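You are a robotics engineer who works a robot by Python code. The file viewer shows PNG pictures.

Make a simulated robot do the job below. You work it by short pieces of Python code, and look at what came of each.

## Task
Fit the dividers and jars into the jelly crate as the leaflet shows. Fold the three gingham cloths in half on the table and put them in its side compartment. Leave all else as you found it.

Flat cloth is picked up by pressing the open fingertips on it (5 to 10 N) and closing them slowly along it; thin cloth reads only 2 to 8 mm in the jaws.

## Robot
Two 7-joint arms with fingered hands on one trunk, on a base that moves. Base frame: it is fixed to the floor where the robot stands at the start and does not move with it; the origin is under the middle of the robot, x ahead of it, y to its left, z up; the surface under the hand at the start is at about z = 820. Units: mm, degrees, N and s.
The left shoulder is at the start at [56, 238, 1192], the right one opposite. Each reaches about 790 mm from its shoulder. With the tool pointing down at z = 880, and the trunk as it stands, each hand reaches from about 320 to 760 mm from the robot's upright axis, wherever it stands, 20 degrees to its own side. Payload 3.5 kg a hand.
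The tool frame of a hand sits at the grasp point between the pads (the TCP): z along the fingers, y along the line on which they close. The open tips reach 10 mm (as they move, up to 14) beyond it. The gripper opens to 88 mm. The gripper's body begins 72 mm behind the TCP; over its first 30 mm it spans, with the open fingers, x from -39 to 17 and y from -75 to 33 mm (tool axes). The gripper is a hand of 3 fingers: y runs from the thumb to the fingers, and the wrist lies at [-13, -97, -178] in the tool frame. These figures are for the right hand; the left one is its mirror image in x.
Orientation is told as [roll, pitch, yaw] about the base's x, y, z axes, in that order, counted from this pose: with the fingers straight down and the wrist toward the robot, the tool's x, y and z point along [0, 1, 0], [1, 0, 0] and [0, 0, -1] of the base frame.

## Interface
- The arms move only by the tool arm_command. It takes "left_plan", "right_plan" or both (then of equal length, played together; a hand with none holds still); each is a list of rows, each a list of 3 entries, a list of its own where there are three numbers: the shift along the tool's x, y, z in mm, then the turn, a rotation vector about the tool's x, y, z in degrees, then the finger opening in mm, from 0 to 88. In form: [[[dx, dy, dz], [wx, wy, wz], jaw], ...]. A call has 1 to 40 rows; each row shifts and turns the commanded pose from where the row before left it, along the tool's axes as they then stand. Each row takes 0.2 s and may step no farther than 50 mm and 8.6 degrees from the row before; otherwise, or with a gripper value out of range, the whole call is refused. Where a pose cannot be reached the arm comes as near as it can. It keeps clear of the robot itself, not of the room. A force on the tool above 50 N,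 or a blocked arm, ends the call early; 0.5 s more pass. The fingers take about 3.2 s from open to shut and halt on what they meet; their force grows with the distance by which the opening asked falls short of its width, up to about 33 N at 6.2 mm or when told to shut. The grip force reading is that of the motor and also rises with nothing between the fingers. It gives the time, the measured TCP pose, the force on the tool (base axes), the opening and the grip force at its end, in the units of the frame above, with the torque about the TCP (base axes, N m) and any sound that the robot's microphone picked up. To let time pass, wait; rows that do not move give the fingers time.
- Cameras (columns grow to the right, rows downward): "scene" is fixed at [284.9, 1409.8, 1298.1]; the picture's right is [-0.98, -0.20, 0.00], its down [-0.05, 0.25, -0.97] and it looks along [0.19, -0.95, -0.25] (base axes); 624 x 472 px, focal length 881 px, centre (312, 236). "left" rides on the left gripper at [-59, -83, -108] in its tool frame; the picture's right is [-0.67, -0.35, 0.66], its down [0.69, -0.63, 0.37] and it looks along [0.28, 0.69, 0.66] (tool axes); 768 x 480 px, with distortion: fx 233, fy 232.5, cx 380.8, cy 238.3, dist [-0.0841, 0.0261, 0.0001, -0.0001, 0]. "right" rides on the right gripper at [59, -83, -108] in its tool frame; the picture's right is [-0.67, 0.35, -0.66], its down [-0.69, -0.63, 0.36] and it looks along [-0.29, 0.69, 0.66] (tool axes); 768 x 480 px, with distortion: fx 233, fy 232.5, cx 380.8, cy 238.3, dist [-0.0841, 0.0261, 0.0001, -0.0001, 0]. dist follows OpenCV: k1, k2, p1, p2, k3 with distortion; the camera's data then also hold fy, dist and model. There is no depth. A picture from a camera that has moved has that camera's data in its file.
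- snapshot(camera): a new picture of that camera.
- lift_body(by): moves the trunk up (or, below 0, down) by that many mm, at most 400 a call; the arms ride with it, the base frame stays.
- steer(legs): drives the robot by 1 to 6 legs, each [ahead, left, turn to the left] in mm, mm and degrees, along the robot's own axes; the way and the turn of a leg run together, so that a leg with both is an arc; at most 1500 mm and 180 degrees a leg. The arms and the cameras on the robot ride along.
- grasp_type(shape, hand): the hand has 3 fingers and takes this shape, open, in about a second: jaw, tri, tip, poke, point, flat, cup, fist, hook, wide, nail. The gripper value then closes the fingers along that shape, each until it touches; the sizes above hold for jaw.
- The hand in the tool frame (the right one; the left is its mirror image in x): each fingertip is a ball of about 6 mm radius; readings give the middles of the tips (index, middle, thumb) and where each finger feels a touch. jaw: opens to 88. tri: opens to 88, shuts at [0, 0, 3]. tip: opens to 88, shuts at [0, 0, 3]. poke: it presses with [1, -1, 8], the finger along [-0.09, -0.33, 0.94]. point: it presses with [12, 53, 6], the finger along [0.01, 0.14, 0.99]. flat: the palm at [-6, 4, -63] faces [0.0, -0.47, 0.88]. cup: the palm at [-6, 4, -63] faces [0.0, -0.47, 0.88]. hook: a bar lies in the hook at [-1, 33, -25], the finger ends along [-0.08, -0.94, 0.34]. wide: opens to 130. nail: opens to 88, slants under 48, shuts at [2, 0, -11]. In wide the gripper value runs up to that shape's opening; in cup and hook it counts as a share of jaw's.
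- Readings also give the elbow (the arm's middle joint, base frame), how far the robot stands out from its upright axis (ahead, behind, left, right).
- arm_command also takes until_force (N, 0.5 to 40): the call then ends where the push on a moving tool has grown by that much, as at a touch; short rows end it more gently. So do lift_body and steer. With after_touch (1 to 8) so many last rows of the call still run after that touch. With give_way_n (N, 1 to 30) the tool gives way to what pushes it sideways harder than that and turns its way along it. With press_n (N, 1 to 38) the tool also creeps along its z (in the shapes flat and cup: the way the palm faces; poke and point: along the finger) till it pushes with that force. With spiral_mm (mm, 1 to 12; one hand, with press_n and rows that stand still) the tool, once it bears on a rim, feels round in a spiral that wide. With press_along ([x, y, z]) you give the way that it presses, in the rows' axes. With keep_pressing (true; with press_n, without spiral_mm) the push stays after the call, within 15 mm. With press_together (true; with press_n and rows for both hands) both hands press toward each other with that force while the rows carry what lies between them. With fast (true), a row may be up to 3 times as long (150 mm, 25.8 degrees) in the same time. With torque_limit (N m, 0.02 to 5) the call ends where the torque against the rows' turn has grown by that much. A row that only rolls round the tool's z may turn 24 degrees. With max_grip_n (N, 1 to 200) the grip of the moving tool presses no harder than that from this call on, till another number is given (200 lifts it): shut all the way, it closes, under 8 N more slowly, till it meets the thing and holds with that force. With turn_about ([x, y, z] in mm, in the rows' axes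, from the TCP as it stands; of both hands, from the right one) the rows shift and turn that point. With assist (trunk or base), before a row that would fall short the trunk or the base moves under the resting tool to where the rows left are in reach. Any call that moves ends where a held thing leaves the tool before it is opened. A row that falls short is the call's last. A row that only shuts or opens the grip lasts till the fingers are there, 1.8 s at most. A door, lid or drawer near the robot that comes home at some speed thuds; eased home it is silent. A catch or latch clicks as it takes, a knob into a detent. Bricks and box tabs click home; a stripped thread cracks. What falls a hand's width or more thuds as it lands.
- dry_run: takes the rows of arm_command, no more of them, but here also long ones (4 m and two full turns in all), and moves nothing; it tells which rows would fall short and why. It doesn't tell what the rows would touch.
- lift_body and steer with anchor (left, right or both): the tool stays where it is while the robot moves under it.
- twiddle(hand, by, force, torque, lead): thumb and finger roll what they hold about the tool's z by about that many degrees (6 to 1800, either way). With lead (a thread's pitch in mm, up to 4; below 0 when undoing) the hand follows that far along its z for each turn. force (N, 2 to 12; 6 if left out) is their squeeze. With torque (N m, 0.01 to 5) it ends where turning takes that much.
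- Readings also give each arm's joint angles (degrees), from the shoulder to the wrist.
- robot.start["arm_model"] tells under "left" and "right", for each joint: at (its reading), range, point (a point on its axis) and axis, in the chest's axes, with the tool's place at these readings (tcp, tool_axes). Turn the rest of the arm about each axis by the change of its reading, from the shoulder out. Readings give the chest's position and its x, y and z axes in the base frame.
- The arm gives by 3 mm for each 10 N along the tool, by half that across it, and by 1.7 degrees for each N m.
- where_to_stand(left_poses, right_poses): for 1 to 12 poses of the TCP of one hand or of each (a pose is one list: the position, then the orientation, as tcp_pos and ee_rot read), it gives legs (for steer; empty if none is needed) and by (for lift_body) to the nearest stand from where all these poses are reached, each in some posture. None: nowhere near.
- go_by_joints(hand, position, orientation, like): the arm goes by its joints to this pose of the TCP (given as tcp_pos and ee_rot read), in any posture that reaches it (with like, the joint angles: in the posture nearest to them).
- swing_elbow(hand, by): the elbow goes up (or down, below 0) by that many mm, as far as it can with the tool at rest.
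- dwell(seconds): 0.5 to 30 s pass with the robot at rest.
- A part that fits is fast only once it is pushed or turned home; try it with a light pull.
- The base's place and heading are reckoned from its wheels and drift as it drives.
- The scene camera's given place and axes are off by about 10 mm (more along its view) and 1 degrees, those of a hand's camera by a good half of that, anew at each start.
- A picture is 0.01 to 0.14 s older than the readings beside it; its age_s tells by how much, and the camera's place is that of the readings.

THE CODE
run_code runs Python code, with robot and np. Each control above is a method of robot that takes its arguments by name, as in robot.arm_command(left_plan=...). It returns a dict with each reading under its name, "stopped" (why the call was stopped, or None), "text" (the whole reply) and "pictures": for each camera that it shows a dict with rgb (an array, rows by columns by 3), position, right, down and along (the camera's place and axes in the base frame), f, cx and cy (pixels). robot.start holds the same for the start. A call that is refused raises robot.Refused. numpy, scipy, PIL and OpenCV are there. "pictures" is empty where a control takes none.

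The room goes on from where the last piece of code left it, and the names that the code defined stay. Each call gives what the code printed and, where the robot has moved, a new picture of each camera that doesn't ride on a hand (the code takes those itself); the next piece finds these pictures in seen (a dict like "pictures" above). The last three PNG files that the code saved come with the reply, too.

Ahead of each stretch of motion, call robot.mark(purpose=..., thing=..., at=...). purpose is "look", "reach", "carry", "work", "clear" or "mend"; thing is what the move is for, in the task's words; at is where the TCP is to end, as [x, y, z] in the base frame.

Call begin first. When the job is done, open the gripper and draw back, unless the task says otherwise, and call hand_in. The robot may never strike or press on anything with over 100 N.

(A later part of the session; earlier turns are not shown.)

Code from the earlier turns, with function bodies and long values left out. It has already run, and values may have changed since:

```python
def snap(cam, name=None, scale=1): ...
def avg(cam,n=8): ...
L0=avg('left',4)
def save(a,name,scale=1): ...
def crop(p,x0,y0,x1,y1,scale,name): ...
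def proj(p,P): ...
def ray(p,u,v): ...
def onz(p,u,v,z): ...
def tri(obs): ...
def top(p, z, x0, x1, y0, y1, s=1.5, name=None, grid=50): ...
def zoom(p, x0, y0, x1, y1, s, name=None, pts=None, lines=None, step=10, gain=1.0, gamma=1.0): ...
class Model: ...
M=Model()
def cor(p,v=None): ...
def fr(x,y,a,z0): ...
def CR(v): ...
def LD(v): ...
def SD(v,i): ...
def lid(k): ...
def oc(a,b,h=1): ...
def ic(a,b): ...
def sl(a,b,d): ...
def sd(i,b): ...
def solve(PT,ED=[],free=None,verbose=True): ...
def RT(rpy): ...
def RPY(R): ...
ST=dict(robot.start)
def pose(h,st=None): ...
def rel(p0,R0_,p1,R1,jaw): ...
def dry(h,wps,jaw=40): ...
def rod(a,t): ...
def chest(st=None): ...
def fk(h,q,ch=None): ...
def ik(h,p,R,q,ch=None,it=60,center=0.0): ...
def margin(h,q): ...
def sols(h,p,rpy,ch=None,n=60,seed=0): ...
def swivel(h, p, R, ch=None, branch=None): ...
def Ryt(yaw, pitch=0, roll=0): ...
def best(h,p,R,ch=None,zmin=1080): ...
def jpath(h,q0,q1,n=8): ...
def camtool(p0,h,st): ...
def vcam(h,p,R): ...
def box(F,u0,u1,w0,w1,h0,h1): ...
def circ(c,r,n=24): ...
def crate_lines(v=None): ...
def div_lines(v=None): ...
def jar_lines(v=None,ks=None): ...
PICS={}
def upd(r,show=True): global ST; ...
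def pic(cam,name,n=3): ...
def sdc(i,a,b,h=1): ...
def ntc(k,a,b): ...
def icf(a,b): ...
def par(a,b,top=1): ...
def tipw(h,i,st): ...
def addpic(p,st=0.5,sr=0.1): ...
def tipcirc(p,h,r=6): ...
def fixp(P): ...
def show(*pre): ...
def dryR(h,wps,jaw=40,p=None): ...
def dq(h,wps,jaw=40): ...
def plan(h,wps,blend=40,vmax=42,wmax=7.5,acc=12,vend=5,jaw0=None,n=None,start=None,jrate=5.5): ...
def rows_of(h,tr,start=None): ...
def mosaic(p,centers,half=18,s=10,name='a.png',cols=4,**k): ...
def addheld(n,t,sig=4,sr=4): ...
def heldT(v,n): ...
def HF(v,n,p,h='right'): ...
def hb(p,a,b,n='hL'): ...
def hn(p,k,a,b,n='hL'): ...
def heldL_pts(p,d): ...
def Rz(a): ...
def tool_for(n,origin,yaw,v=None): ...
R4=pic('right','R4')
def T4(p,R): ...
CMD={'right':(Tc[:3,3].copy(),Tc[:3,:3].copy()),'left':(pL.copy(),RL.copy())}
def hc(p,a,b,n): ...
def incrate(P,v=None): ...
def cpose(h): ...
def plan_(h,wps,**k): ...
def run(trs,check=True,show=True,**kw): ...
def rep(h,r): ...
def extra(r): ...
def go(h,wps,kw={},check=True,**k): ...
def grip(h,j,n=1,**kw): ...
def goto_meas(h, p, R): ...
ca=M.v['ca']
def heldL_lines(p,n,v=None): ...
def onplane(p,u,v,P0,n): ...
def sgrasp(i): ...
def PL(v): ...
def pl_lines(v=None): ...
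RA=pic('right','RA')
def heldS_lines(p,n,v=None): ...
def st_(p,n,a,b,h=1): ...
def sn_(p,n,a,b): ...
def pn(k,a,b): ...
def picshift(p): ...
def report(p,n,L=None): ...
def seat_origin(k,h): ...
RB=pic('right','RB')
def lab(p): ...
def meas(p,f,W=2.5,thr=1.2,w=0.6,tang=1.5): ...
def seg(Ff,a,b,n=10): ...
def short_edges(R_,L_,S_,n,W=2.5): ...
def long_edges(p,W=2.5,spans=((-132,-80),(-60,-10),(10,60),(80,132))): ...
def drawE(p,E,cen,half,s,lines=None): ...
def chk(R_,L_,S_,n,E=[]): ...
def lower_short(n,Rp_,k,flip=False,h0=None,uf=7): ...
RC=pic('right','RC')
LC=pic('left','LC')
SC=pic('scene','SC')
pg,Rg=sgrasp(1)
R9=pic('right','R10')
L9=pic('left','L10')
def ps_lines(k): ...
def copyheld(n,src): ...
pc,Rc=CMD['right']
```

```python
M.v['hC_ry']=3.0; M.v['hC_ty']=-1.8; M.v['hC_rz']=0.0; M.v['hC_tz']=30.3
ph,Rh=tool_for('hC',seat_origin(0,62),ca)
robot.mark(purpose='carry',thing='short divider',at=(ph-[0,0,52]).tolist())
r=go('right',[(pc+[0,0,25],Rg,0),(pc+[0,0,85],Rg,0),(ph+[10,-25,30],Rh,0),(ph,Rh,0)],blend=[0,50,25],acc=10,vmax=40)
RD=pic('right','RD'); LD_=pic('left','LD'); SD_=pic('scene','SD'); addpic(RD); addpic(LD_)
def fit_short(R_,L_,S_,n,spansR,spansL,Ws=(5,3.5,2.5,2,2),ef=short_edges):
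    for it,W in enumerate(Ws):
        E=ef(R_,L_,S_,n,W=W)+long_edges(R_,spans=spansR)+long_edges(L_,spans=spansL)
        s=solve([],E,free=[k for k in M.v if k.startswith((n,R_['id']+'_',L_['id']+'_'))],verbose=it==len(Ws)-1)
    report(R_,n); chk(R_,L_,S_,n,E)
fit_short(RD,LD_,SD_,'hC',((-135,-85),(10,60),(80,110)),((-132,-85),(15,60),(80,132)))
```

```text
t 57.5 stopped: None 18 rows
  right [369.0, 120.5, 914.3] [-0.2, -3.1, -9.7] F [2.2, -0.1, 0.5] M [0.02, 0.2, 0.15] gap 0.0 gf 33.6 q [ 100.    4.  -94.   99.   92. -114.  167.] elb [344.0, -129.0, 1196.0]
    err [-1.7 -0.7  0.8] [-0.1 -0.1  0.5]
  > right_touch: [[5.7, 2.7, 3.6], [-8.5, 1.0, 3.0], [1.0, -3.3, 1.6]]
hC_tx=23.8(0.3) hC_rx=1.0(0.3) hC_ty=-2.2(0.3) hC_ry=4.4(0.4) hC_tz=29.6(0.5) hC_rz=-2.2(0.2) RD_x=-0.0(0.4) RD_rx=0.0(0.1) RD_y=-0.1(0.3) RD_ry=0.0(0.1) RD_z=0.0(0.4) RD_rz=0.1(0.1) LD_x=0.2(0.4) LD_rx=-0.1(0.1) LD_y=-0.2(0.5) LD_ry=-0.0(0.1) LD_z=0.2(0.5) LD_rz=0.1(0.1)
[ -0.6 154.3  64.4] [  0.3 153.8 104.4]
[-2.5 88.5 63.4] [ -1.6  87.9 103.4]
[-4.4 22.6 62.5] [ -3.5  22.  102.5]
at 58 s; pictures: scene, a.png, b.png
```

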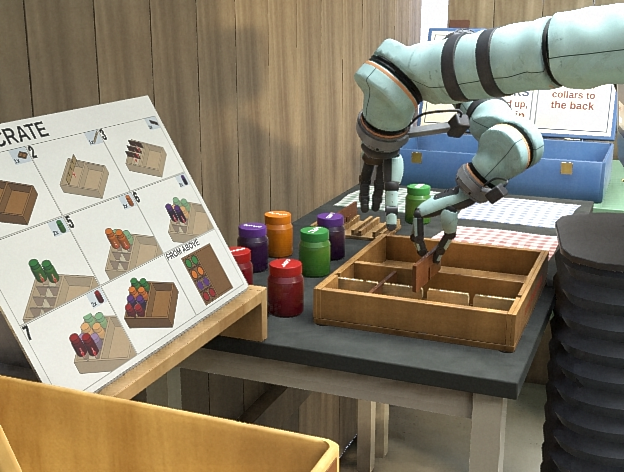

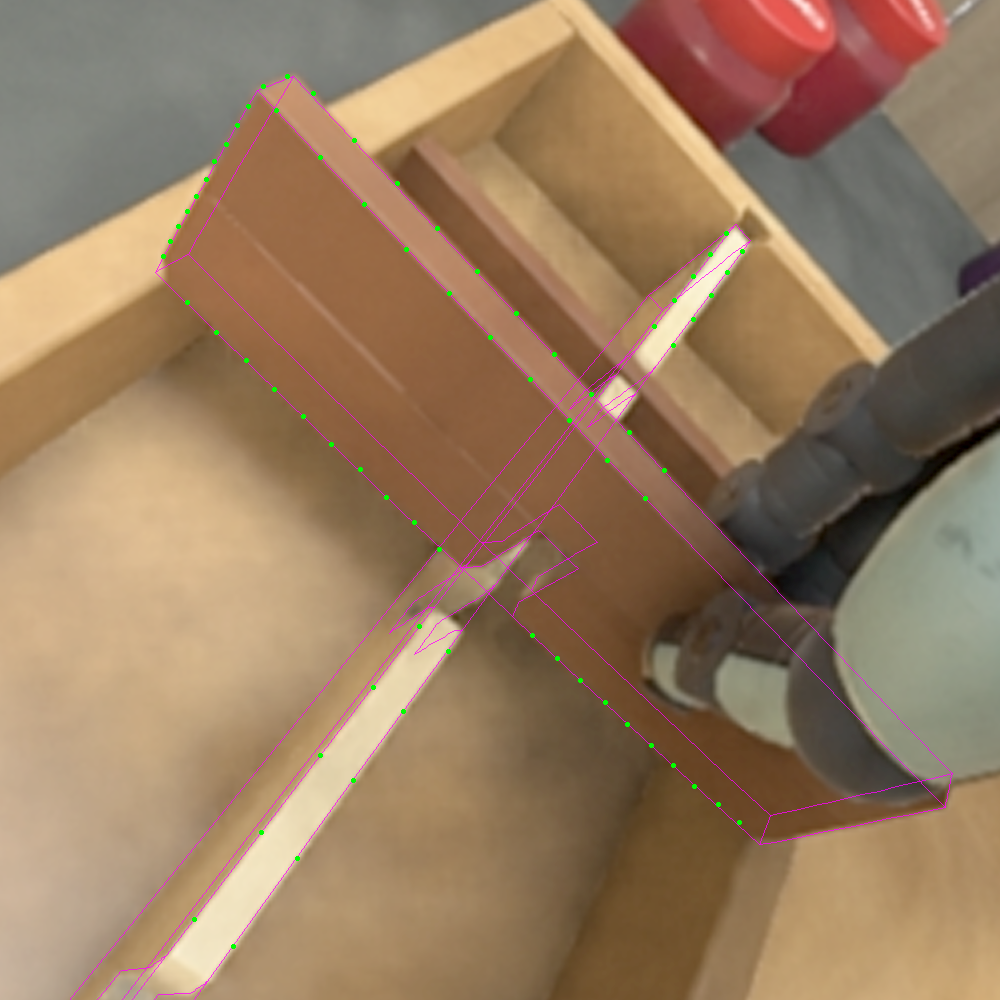

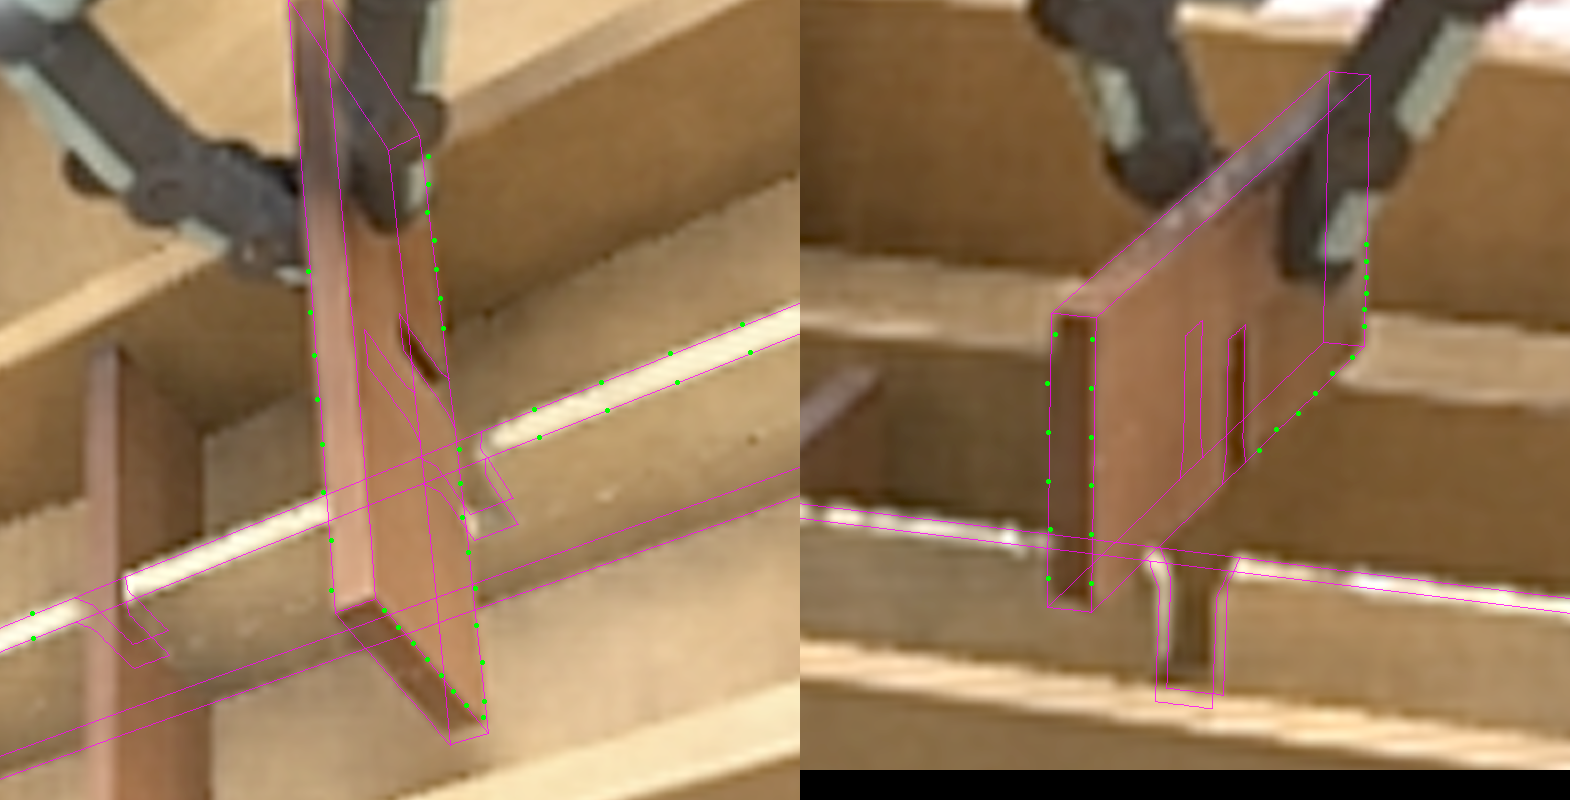

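```python
r=lower_short('hC',RD,0,h0=59)
RC=pic('right','RE'); LC=pic('left','LE'); SC=pic('scene','SE'); report(RC,'hC'); chk(RC,LC,SC,'hC')
```

```text
t 60.5 stopped: None 14 rows
  right [372.3, 120.9, 861.7] [-1.0, -4.3, -8.1] F [1.3, 0.1, 3.1] M [0.03, 0.17, 0.02] gap 0.0 gf 32.8 q [  94.    1. -100.   93.   83. -110.  165.] elb [338.0, -122.0, 1158.0]
    err [-0.5 -0.2  1.8] [-0.  -0.   0.4]
  > right_touch: [[4.7, 2.4, 3.1], [-9.5, 1.6, 3.0], [1.2, -3.8, 2.0]]
[  0.8 154.9  10.6] [  0.8 154.9  50.6]
[ 0.7 89.  10.5] [ 0.7 89.  50.5]
[ 0.6 23.1 10.4] [ 0.6 23.1 50.4]
at 61 s; pictures: scene, a.png, b.png
```

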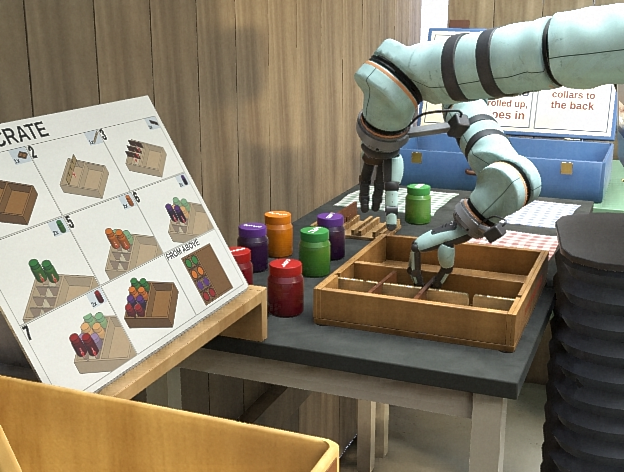

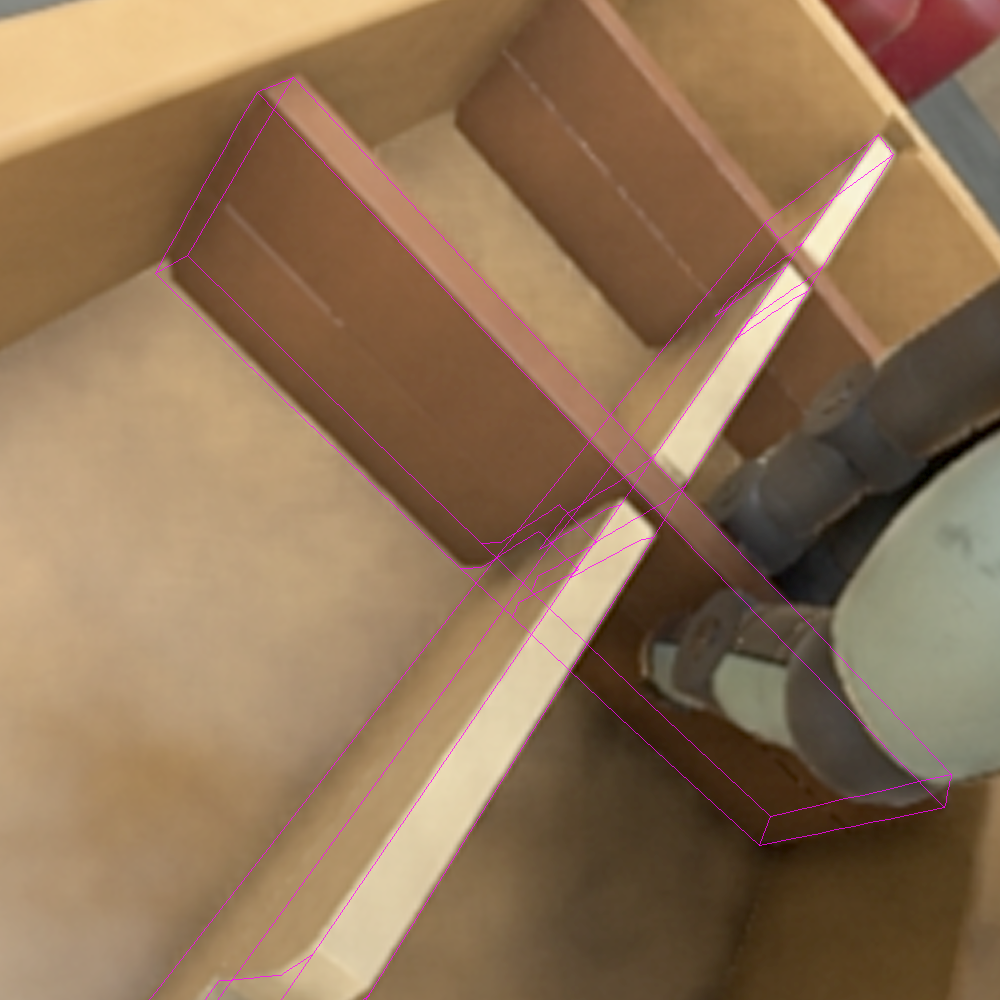

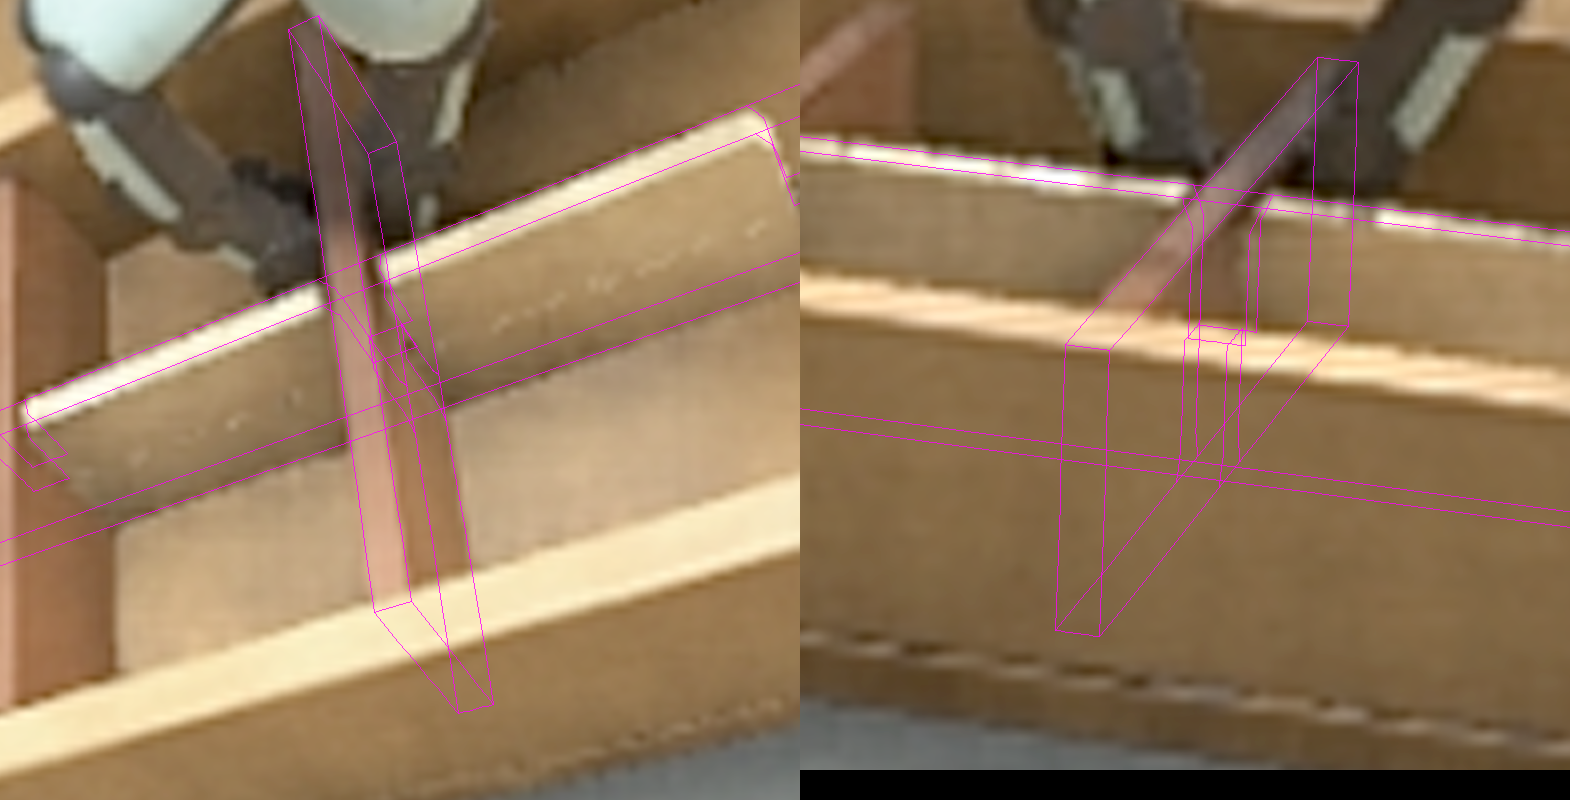

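```python
robot.mark(purpose='clear',thing='short divider',at=(CMD['right'][0]+[0,0,50]).tolist())
r=grip('right',24,1)
pg,Rg=sgrasp(2); pc,Rc=CMD['right']
robot.mark(purpose='reach',thing='short divider',at=pg.tolist())
r=go('right',[(pc+[0,0,80],Rc,24),(pg+[-20,0,90],Rg,28),(pg,Rg,28)],blend=[45,50])
r=grip('right',0,2)
copyheld('hD','hC'); M.v['hD_rz']=-1.0; pc,Rc=CMD['right']
ph,Rh=tool_for('hD',seat_origin(1,62),ca+180); print(ph,RPY(Rh))
mid=np.array([440,-130,950.])
print(dq('right',[(pc+[0,0,85],Rg),(mid,Ryt(ca+85)),(ph+[10,-25,30],Rh),(ph,Rh),(ph-[0,0,53],Rh),(ph+[0,0,30],Rh)]))
tr=plan_('right',[(pc+[0,0,25],Rg,0),(pc+[0,0,92],Rg,0),(mid,Ryt(ca+85),0),(ph+[10,-25,30],Rh,0),(ph,Rh,0)],blend=[0,50,60,25],acc=10,vmax=40,wmax=8.2)
print(len(tr))
def simq(h,tr,step=3):
    q=np.array(ST[h+'_joint angles'],float)
    for i,(p,R,j) in enumerate(tr):
        q,e,pts=ik(h,p,R,q,it=10)
        if i%step==0 or i==len(tr)-1: print(i,p.round(),q.round(),round(e),'elbow',pts[3].round(),'wrist',pts[5].round())
simq('right',tr)
```

```text
t 62.0 None
  right [371.6, 120.5, 860.3] [-1.0, -4.2, -8.1] F [3.0, -0.6, 0.4] M [-0.03, 0.45, 0.06] gap 24.4 gf 0.0 q [  94.    1. -100.   93.   83. -110.  165.] elb [337.1, -122.0, 1158.0]
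t 66.8 stopped: None 19 rows
  right [579.0, -375.7, 858.1] [-0.2, -0.1, -10.1] F [0.7, 0.9, 0.0] M [-0.15, -0.02, 0.05] gap 27.9 gf 0.1 q [ 72.  71. -92.  86.  62. -43.  80.] elb [251.0, -470.0, 1183.0]
    err [1.8 0.4 1.4] [-0.2 -0.1  0.2]
t 68.6 None
  right [579.3, -375.5, 857.9] [-0.2, -0.1, -10.1] F [1.2, 0.6, 0.0] M [-0.12, -0.08, 0.11] gap 1.3 gf 33.2 q [ 72.  71. -92.  86.  62. -42.  80.] elb [251.0, -470.0, 1183.0]
  > right_touch: [[5.0, 1.3, 1.9], [-10.9, 1.0, 3.0], [0.2, -5.1, 1.1]]
[309.4 178.6 913.2] [ -1.   -4.4 170.8]
every row is in reach
28
0 [ 577. -376.  870.] [ 73.  72. -92.  87.  64. -43.  79.] 0 elbow [ 250. -470. 1189.] wrist [ 480. -371. 1048.]
3 [ 568. -360.  946.] [ 81.  79. -91.  96.  75. -49.  71.] 0 elbow [ 232. -481. 1232.] wrist [ 471. -364. 1124.]
6 [ 530. -291.  949.] [ 81.  81. -91. 106.  80. -40.  48.] 0 elbow [ 224. -486. 1237.] wrist [ 442. -335. 1127.]
9 [ 490. -220.  950.] [ 83.  78. -91. 111.  93. -36.  20.] 0 elbow [ 235. -478. 1236.] wrist [ 429. -296. 1127.]
12 [ 451. -148.  950.] [ 83.  71. -88. 113. 109. -40.  -6.] 0 elbow [ 263. -458. 1225.] wrist [ 427. -243. 1128.]
15 [417. -76. 949.] [ 82.  60. -84. 109. 123. -49. -26.] 0 elbow [ 302. -417. 1202.] wrist [ 436. -175. 1125.]
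18 [386.  -4. 947.] [ 83.  44. -81. 101. 135. -63. -41.] 0 elbow [ 340. -350. 1178.] wrist [ 447.  -89. 1121.]
21 [355.  69. 945.] [ 86.  26. -79.  87. 145. -79. -53.] 0 elbow [ 360. -257. 1162.] wrist [ 448.   13. 1117.]
24 [325. 140. 943.] [ 90.   6. -79.  66. 156. -99. -64.] 0 elbow [ 348. -147. 1156.] wrist [ 434.  124. 1113.]
27 [309. 179. 913.] [  90.   -6.  -80.   52.  156. -102.  -69.] 0 elbow [ 323.  -95. 1138.] wrist [ 420.  170. 1083.]
at 69 s; pictures: scene
```

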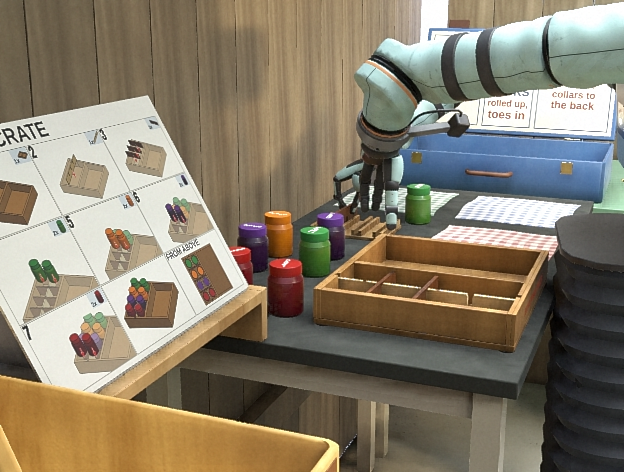

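```python
robot.mark(purpose='carry',thing='short divider',at=(ph-[0,0,52]).tolist())
r=run({'right':tr})
RF=pic('right','RF'); LF=pic('left','LF'); SF=pic('scene','SF'); addpic(RF); addpic(LF)
report(RF,'hD'); chk(RF,LF,SF,'hD')
```

```text
t 75.2 stopped: None 28 rows
  right [307.3, 177.9, 912.9] [-1.1, -4.2, 170.9] F [1.0, -0.4, 1.2] M [-0.07, -0.02, 0.25] gap 1.7 gf 32.9 q [  89.   -5.  -79.   55.  154. -102.  -68.] elb [324.0, -101.0, 1137.0]
    err [-2.1 -0.7 -0.3] [ 0.1 -0.2  0.1]
  > right_touch: [[5.0, 1.1, 2.5], [-9.0, 1.3, 1.7], [0.0, -5.1, 1.2]]
[-72.1  21.2  61.6] [-72.2  21.1 101.6]
[-72.2  87.1  61.7] [-72.3  87.  101.7]
[-72.3 153.   61.8] [-72.4 152.9 101.8]
at 75 s; pictures: scene, a.png, b.png
```

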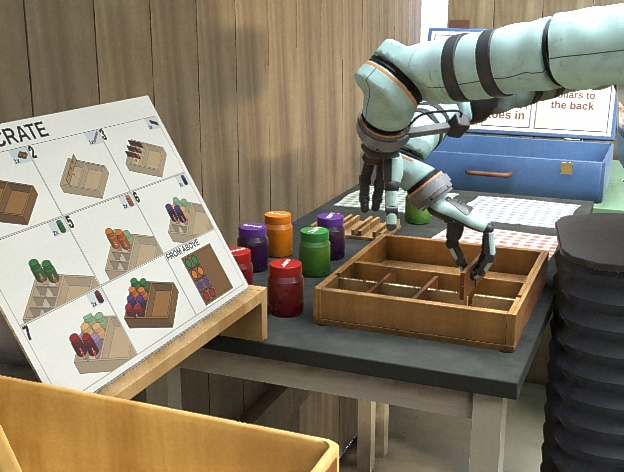

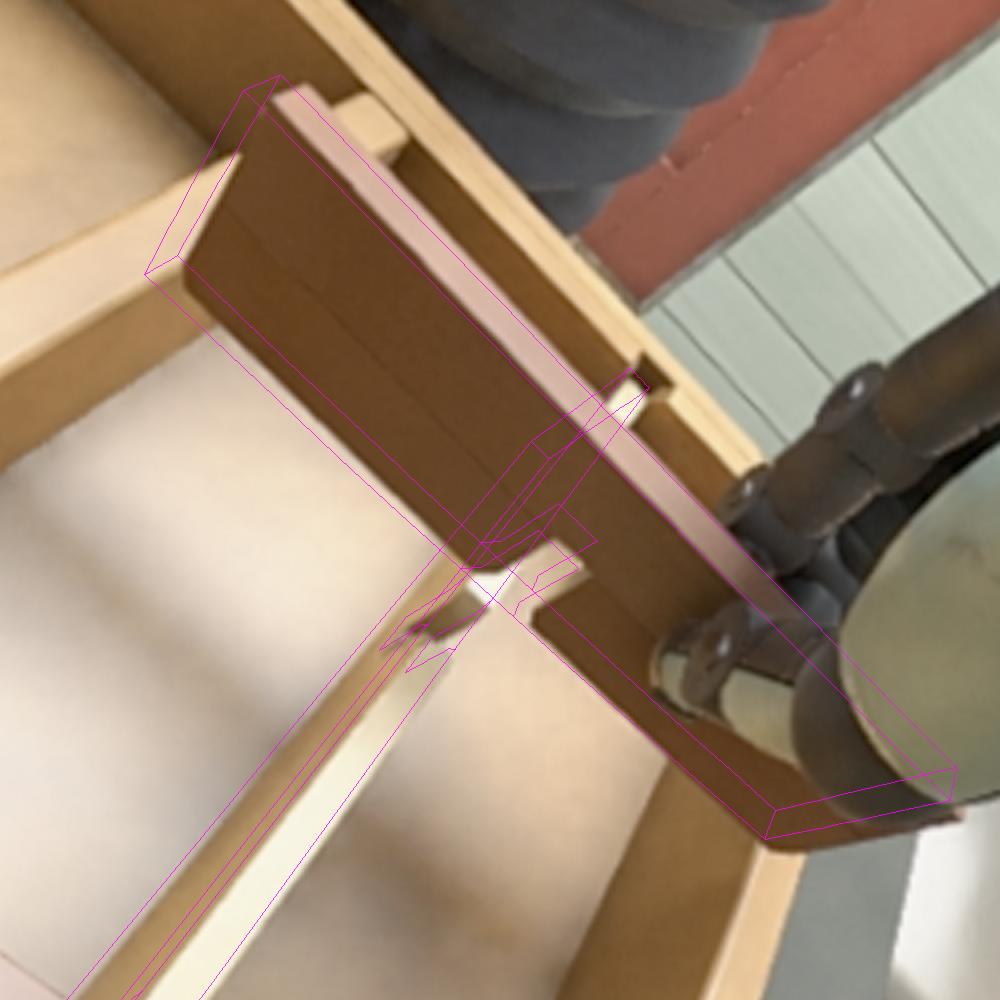

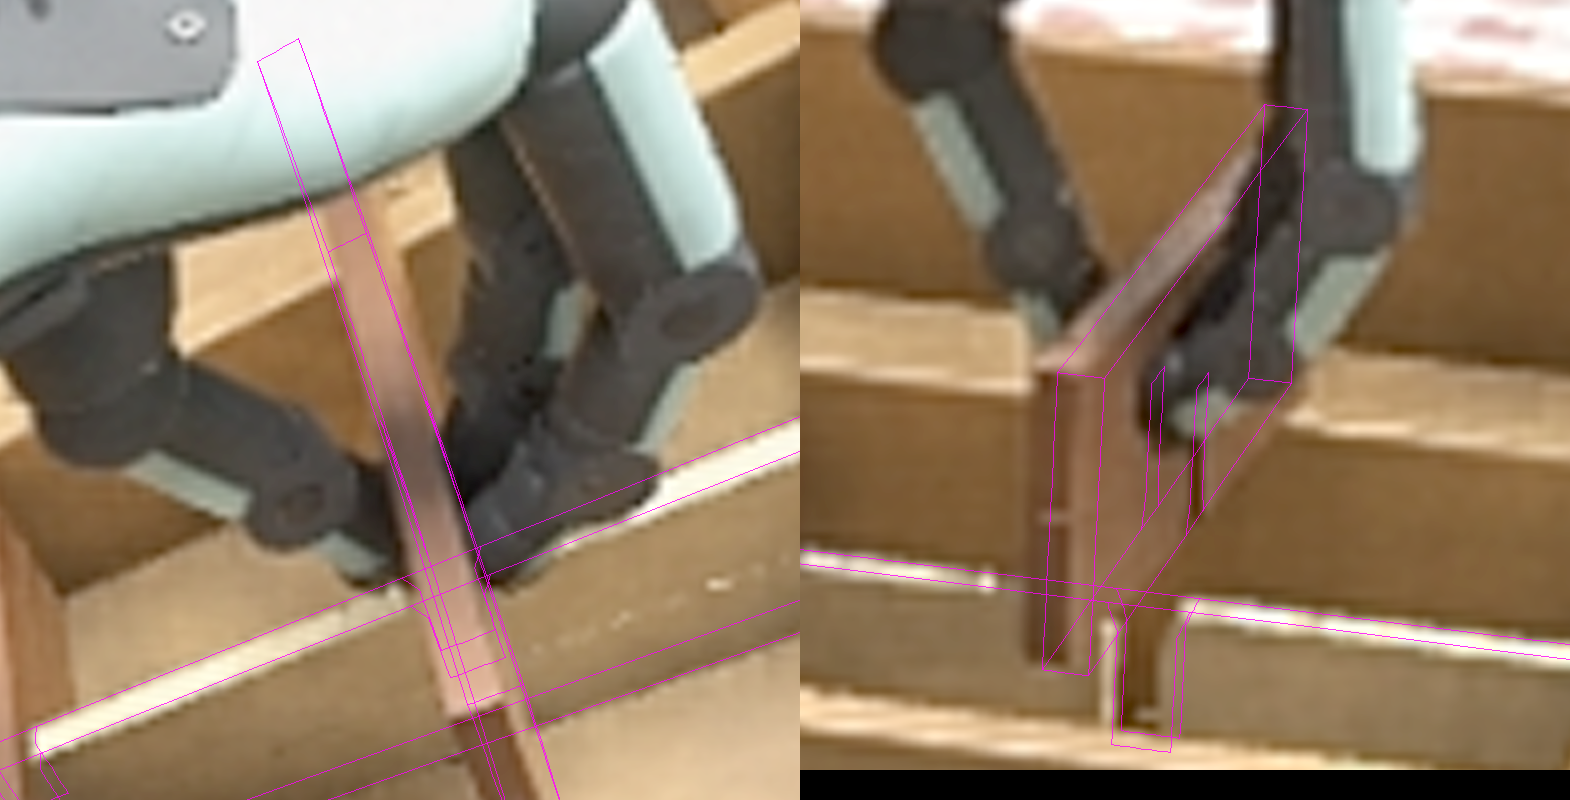

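```python
def short_edges_f(R_,L_,S_,n,W=2.5):
    Ff=lambda v:HF(v,n,R_); h=40; l=66; E=[]
    for a,b in [((3,63,h),(3,0,h)),((-3,63,h),(-3,0,h)),((-3,l,4),(-3,l,25)),((-3,60,0),(-3,10,0)),((-3,-10,0),(-3,-60,0)),((-2,l,h),(2,l,h)),((-3,-l,4),(-3,-l,18))]: E+=meas(R_,seg(Ff,a,b,10 if abs(a[0]-b[0])<1 else 2),W+0.5)
    for a,b in [((3,5,h),(3,-62,h)),((-3,5,h),(-3,-62,h)),((-2,-l,h),(2,-l,h)),((3,-l,4),(3,-l,37)),((-3,-l,4),(-3,-l,37))]: E+=meas(L_,seg(Ff,a,b,8 if abs(a[0]-b[0])<1 else 2),W-0.7)
    for a,b in [((3,-l,4),(3,-l,37)),((-3,-l,4),(-3,-l,37)),((3,12,0),(3,60,0))]: E+=meas(S_,seg(Ff,a,b,6),W-0.5)
    return E
M.v['hD_tx']-=2.5; M.v['hD_rz']-=2.2; M.v['hD_ty']-=0.3
fit_short(RF,LF,SF,'hD',((-60,-10),(10,55),(115,135)),((-132,-85),(-60,-10),(10,50),(90,132)),Ws=(3.5,2.5,2,2),ef=short_edges_f)
u,v_=proj(cor(RF),PL(M.v)(0,70,40)); u2,v2=proj(cor(RF),PL(M.v)(0,0,40)); u3,v3=proj(cor(RF),PL(M.v)(0,140,40))
mosaic(cor(RF),[(u,v_),(u2,v2),(u3,v3)],half=22,s=11,name='c.png',gamma=1.3,lines=pl_lines()+crate_lines())
```

```text
hD_tx=22.0(0.2) hD_rx=0.1(0.3) hD_ty=-2.0(0.3) hD_ry=3.3(0.3) hD_tz=29.3(0.4) hD_rz=-3.3(0.2) RF_x=0.2(0.3) RF_rx=-0.1(0.1) RF_y=-0.6(0.3) RF_ry=-0.0(0.1) RF_z=-0.2(0.4) RF_rz=0.0(0.1) LF_x=0.3(0.4) LF_rx=-0.1(0.1) LF_y=-0.3(0.5) LF_ry=-0.0(0.1) LF_z=0.2(0.5) LF_rz=0.1(0.1)
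[-75.   23.1  61. ] [-74.3  22.4 101. ]
[-72.4  88.9  62. ] [-71.8  88.3 102. ]
[-69.9 154.8  62.9] [-69.2 154.1 102.9]
at 75 s; pictures: a.png, b.png, c.png
```

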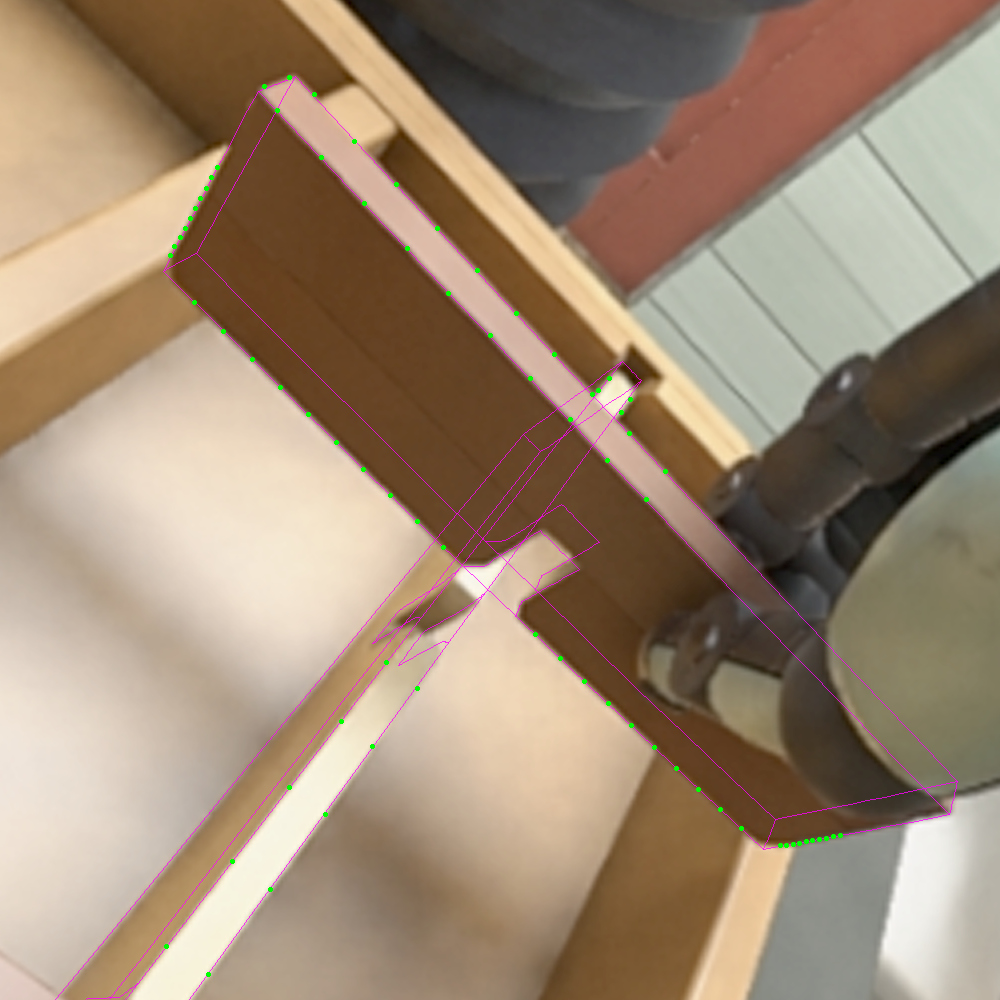

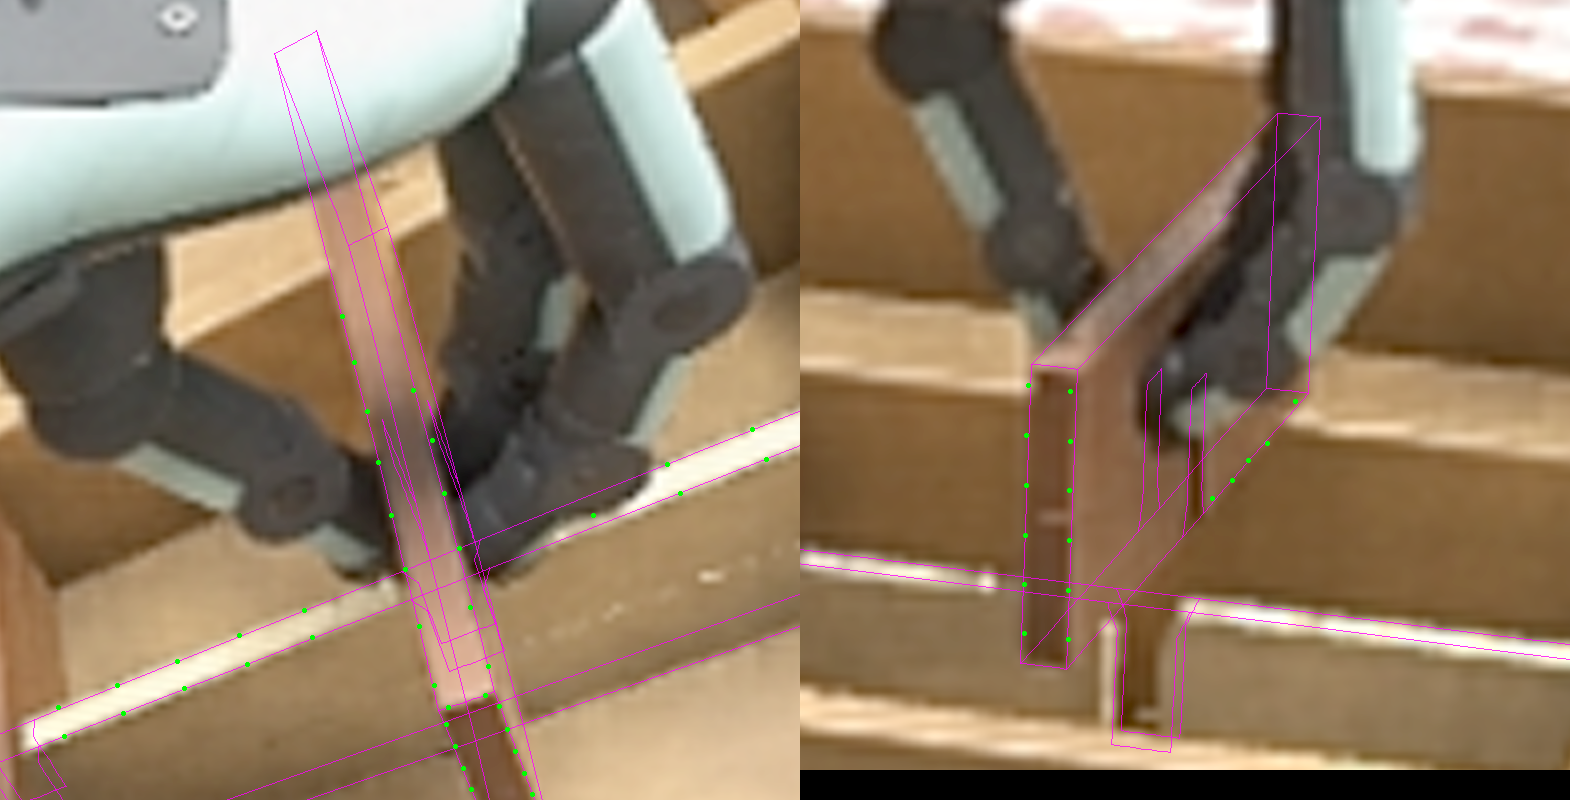

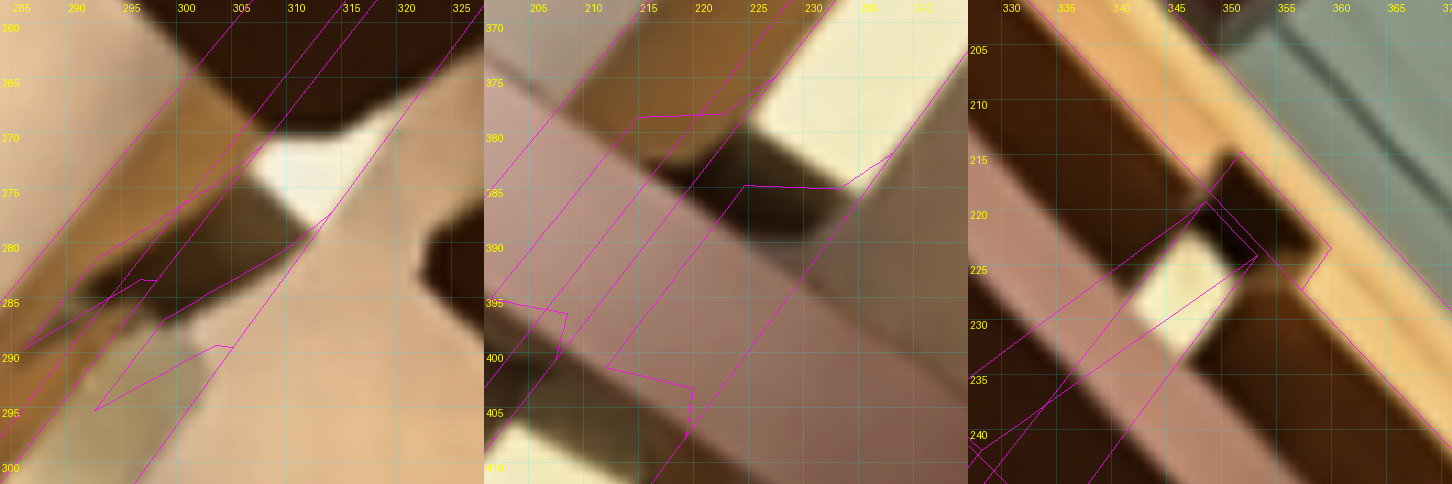

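```python
P2=[(RF,pn(1,-1,1),306.3,273.5),(RF,pn(1,1,1),312.5,280),(RF,pn(0,-1,1),225.3,379.3),(RF,pn(0,1,1),235.3,386)]
M.pr['Pu']=(0,3); s=solve(P2,free=['Pu'])
r=lower_short('hD',RF,1,flip=True,h0=59)
RC=pic('right','RG'); LC=pic('left','LG'); SC=pic('scene','SG'); report(RC,'hD'); chk(RC,LC,SC,'hD')
```

```text
Pu=1.5(0.2)
t 78.4 stopped: None 14 rows
  right [310.3, 178.0, 860.9] [-0.2, -3.6, 173.2] F [0.4, -0.2, 1.7] M [-0.31, 0.12, 0.05] gap 1.7 gf 33.9 q [  84.  -12.  -81.   43.  151. -105.  -75.] elb [302.0, -78.0, 1108.0]
    err [-1.4 -0.2  0.3] [0.1 0.1 0.2]
  > right_touch: [[5.1, 1.4, 2.4], [-8.5, 0.8, 2.0], [0.0, -4.6, 0.6]]
[-68.1  23.2  10.3] [-67.9  23.2  50.3]
[-68.3  89.1  10.3] [-68.   89.1  50.3]
[-68.4 155.   10.3] [-68.2 155.   50.3]
at 78 s; pictures: scene, a.png, b.png
```

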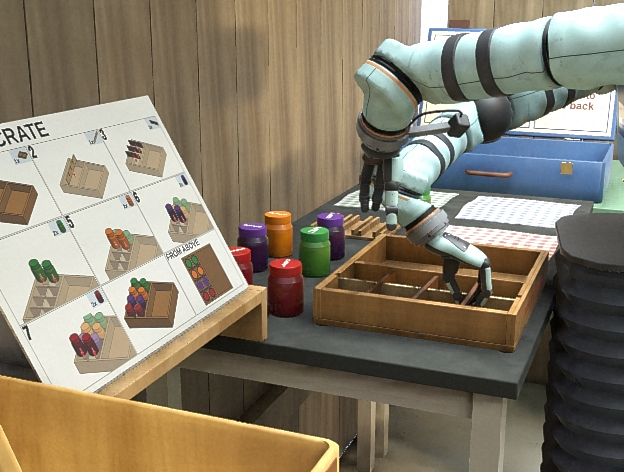

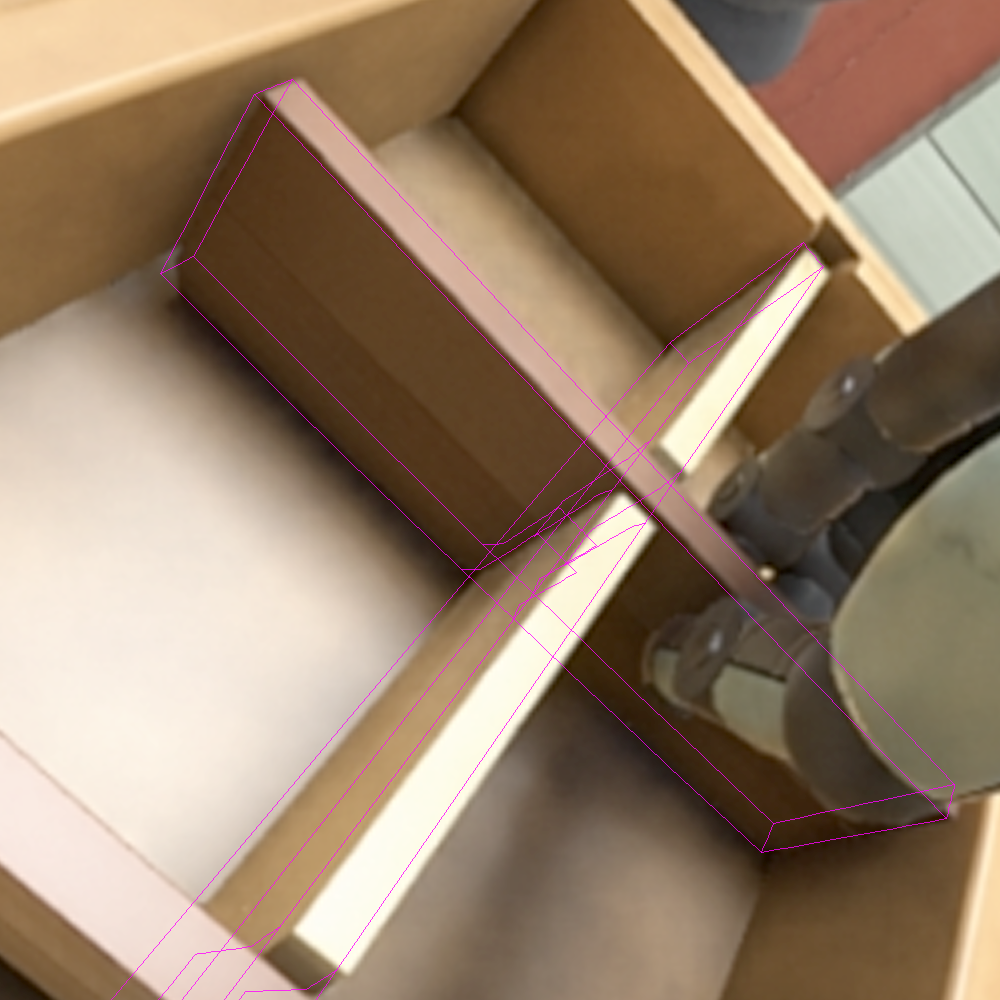

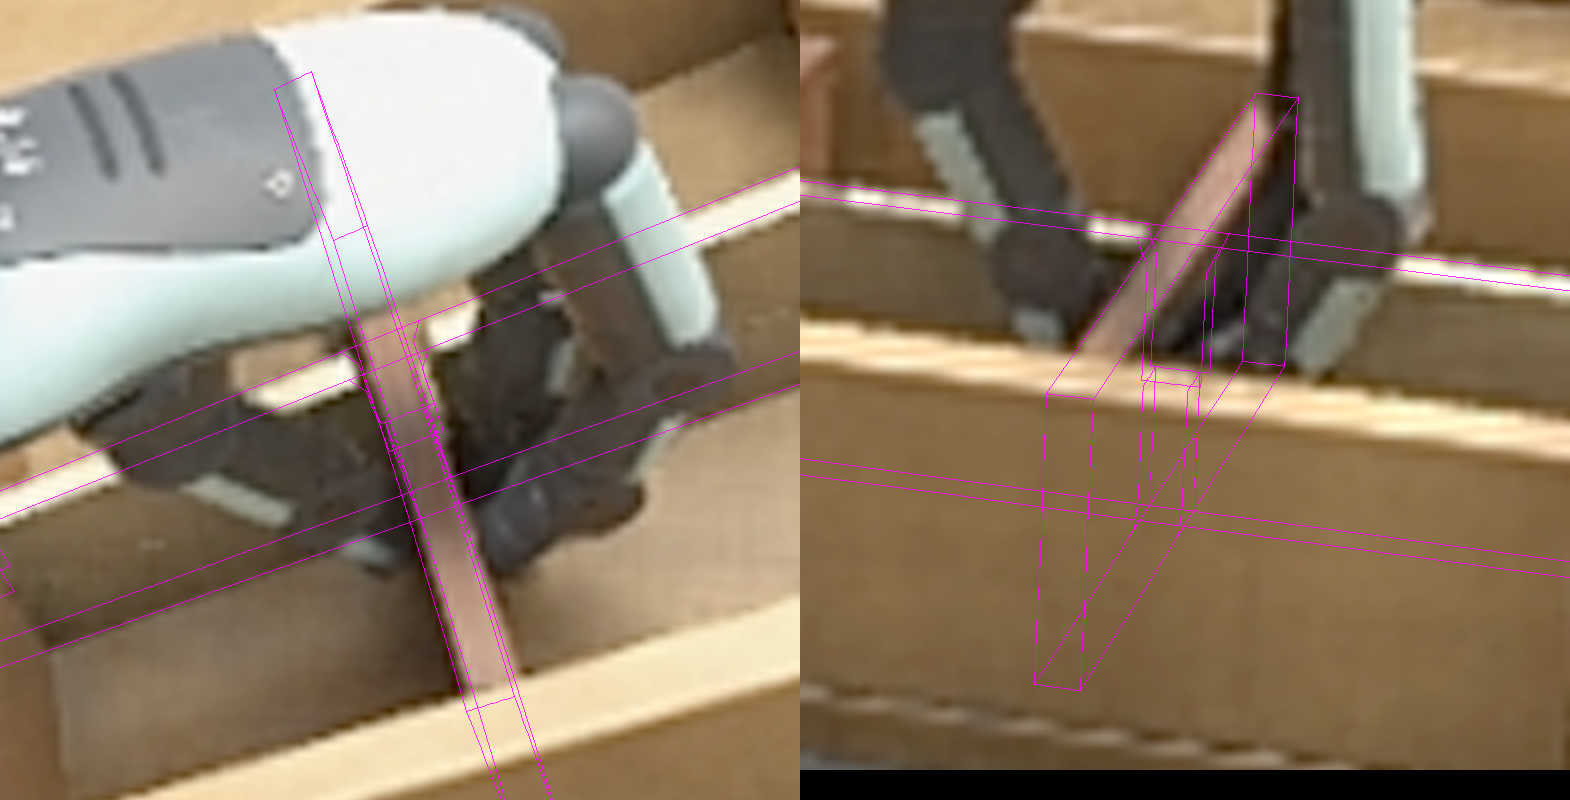

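```python
def rim(k,hf,rf,t0=0,t1=360,n=24):
    ts=np.radians(np.linspace(t0,t1,n))
    def f(v): return np.stack([v[k+'_x']+rf(v)*np.cos(ts),v[k+'_y']+rf(v)*np.sin(ts),np.full(n,v['zt']+hf(v))],1)
    return f
def jar_wire(k,v=None):
    v=v or M.v; c=lid(k)(v)
    return [circ(c,v['lR']),circ(c-[0,0,v['lH']],v['lR']),circ(c-[0,0,v['jH']-2],v['jR']),circ(c-[0,0,v['lH']+7],v['jR'])]
print(tri([(cor(R4),546,372.5),(cor(PICS['RA']),375,92)]))
zoom(cor(R4),450,320,580,480,6,'a.png',lines=jar_wire('peach2')+jar_wire('cherry1')+jar_wire('cherry2'),step=10)
zoom(cor(RA),300,40,450,200,6,'b.png',lines=jar_wire('peach2')+jar_wire('cherry1')+jar_wire('cherry2'),step=10)
zoom(cor(L0),430,40,620,280,5,'c.png',lines=jar_wire('peach1')+jar_wire('mint1')+jar_wire('grape1'),step=10)
```

```text
(array([672.6, 177.7, 909.7]), [9.622839307174772, 9.622839307174795])
at 78 s; pictures: a.png, b.png, c.png
```

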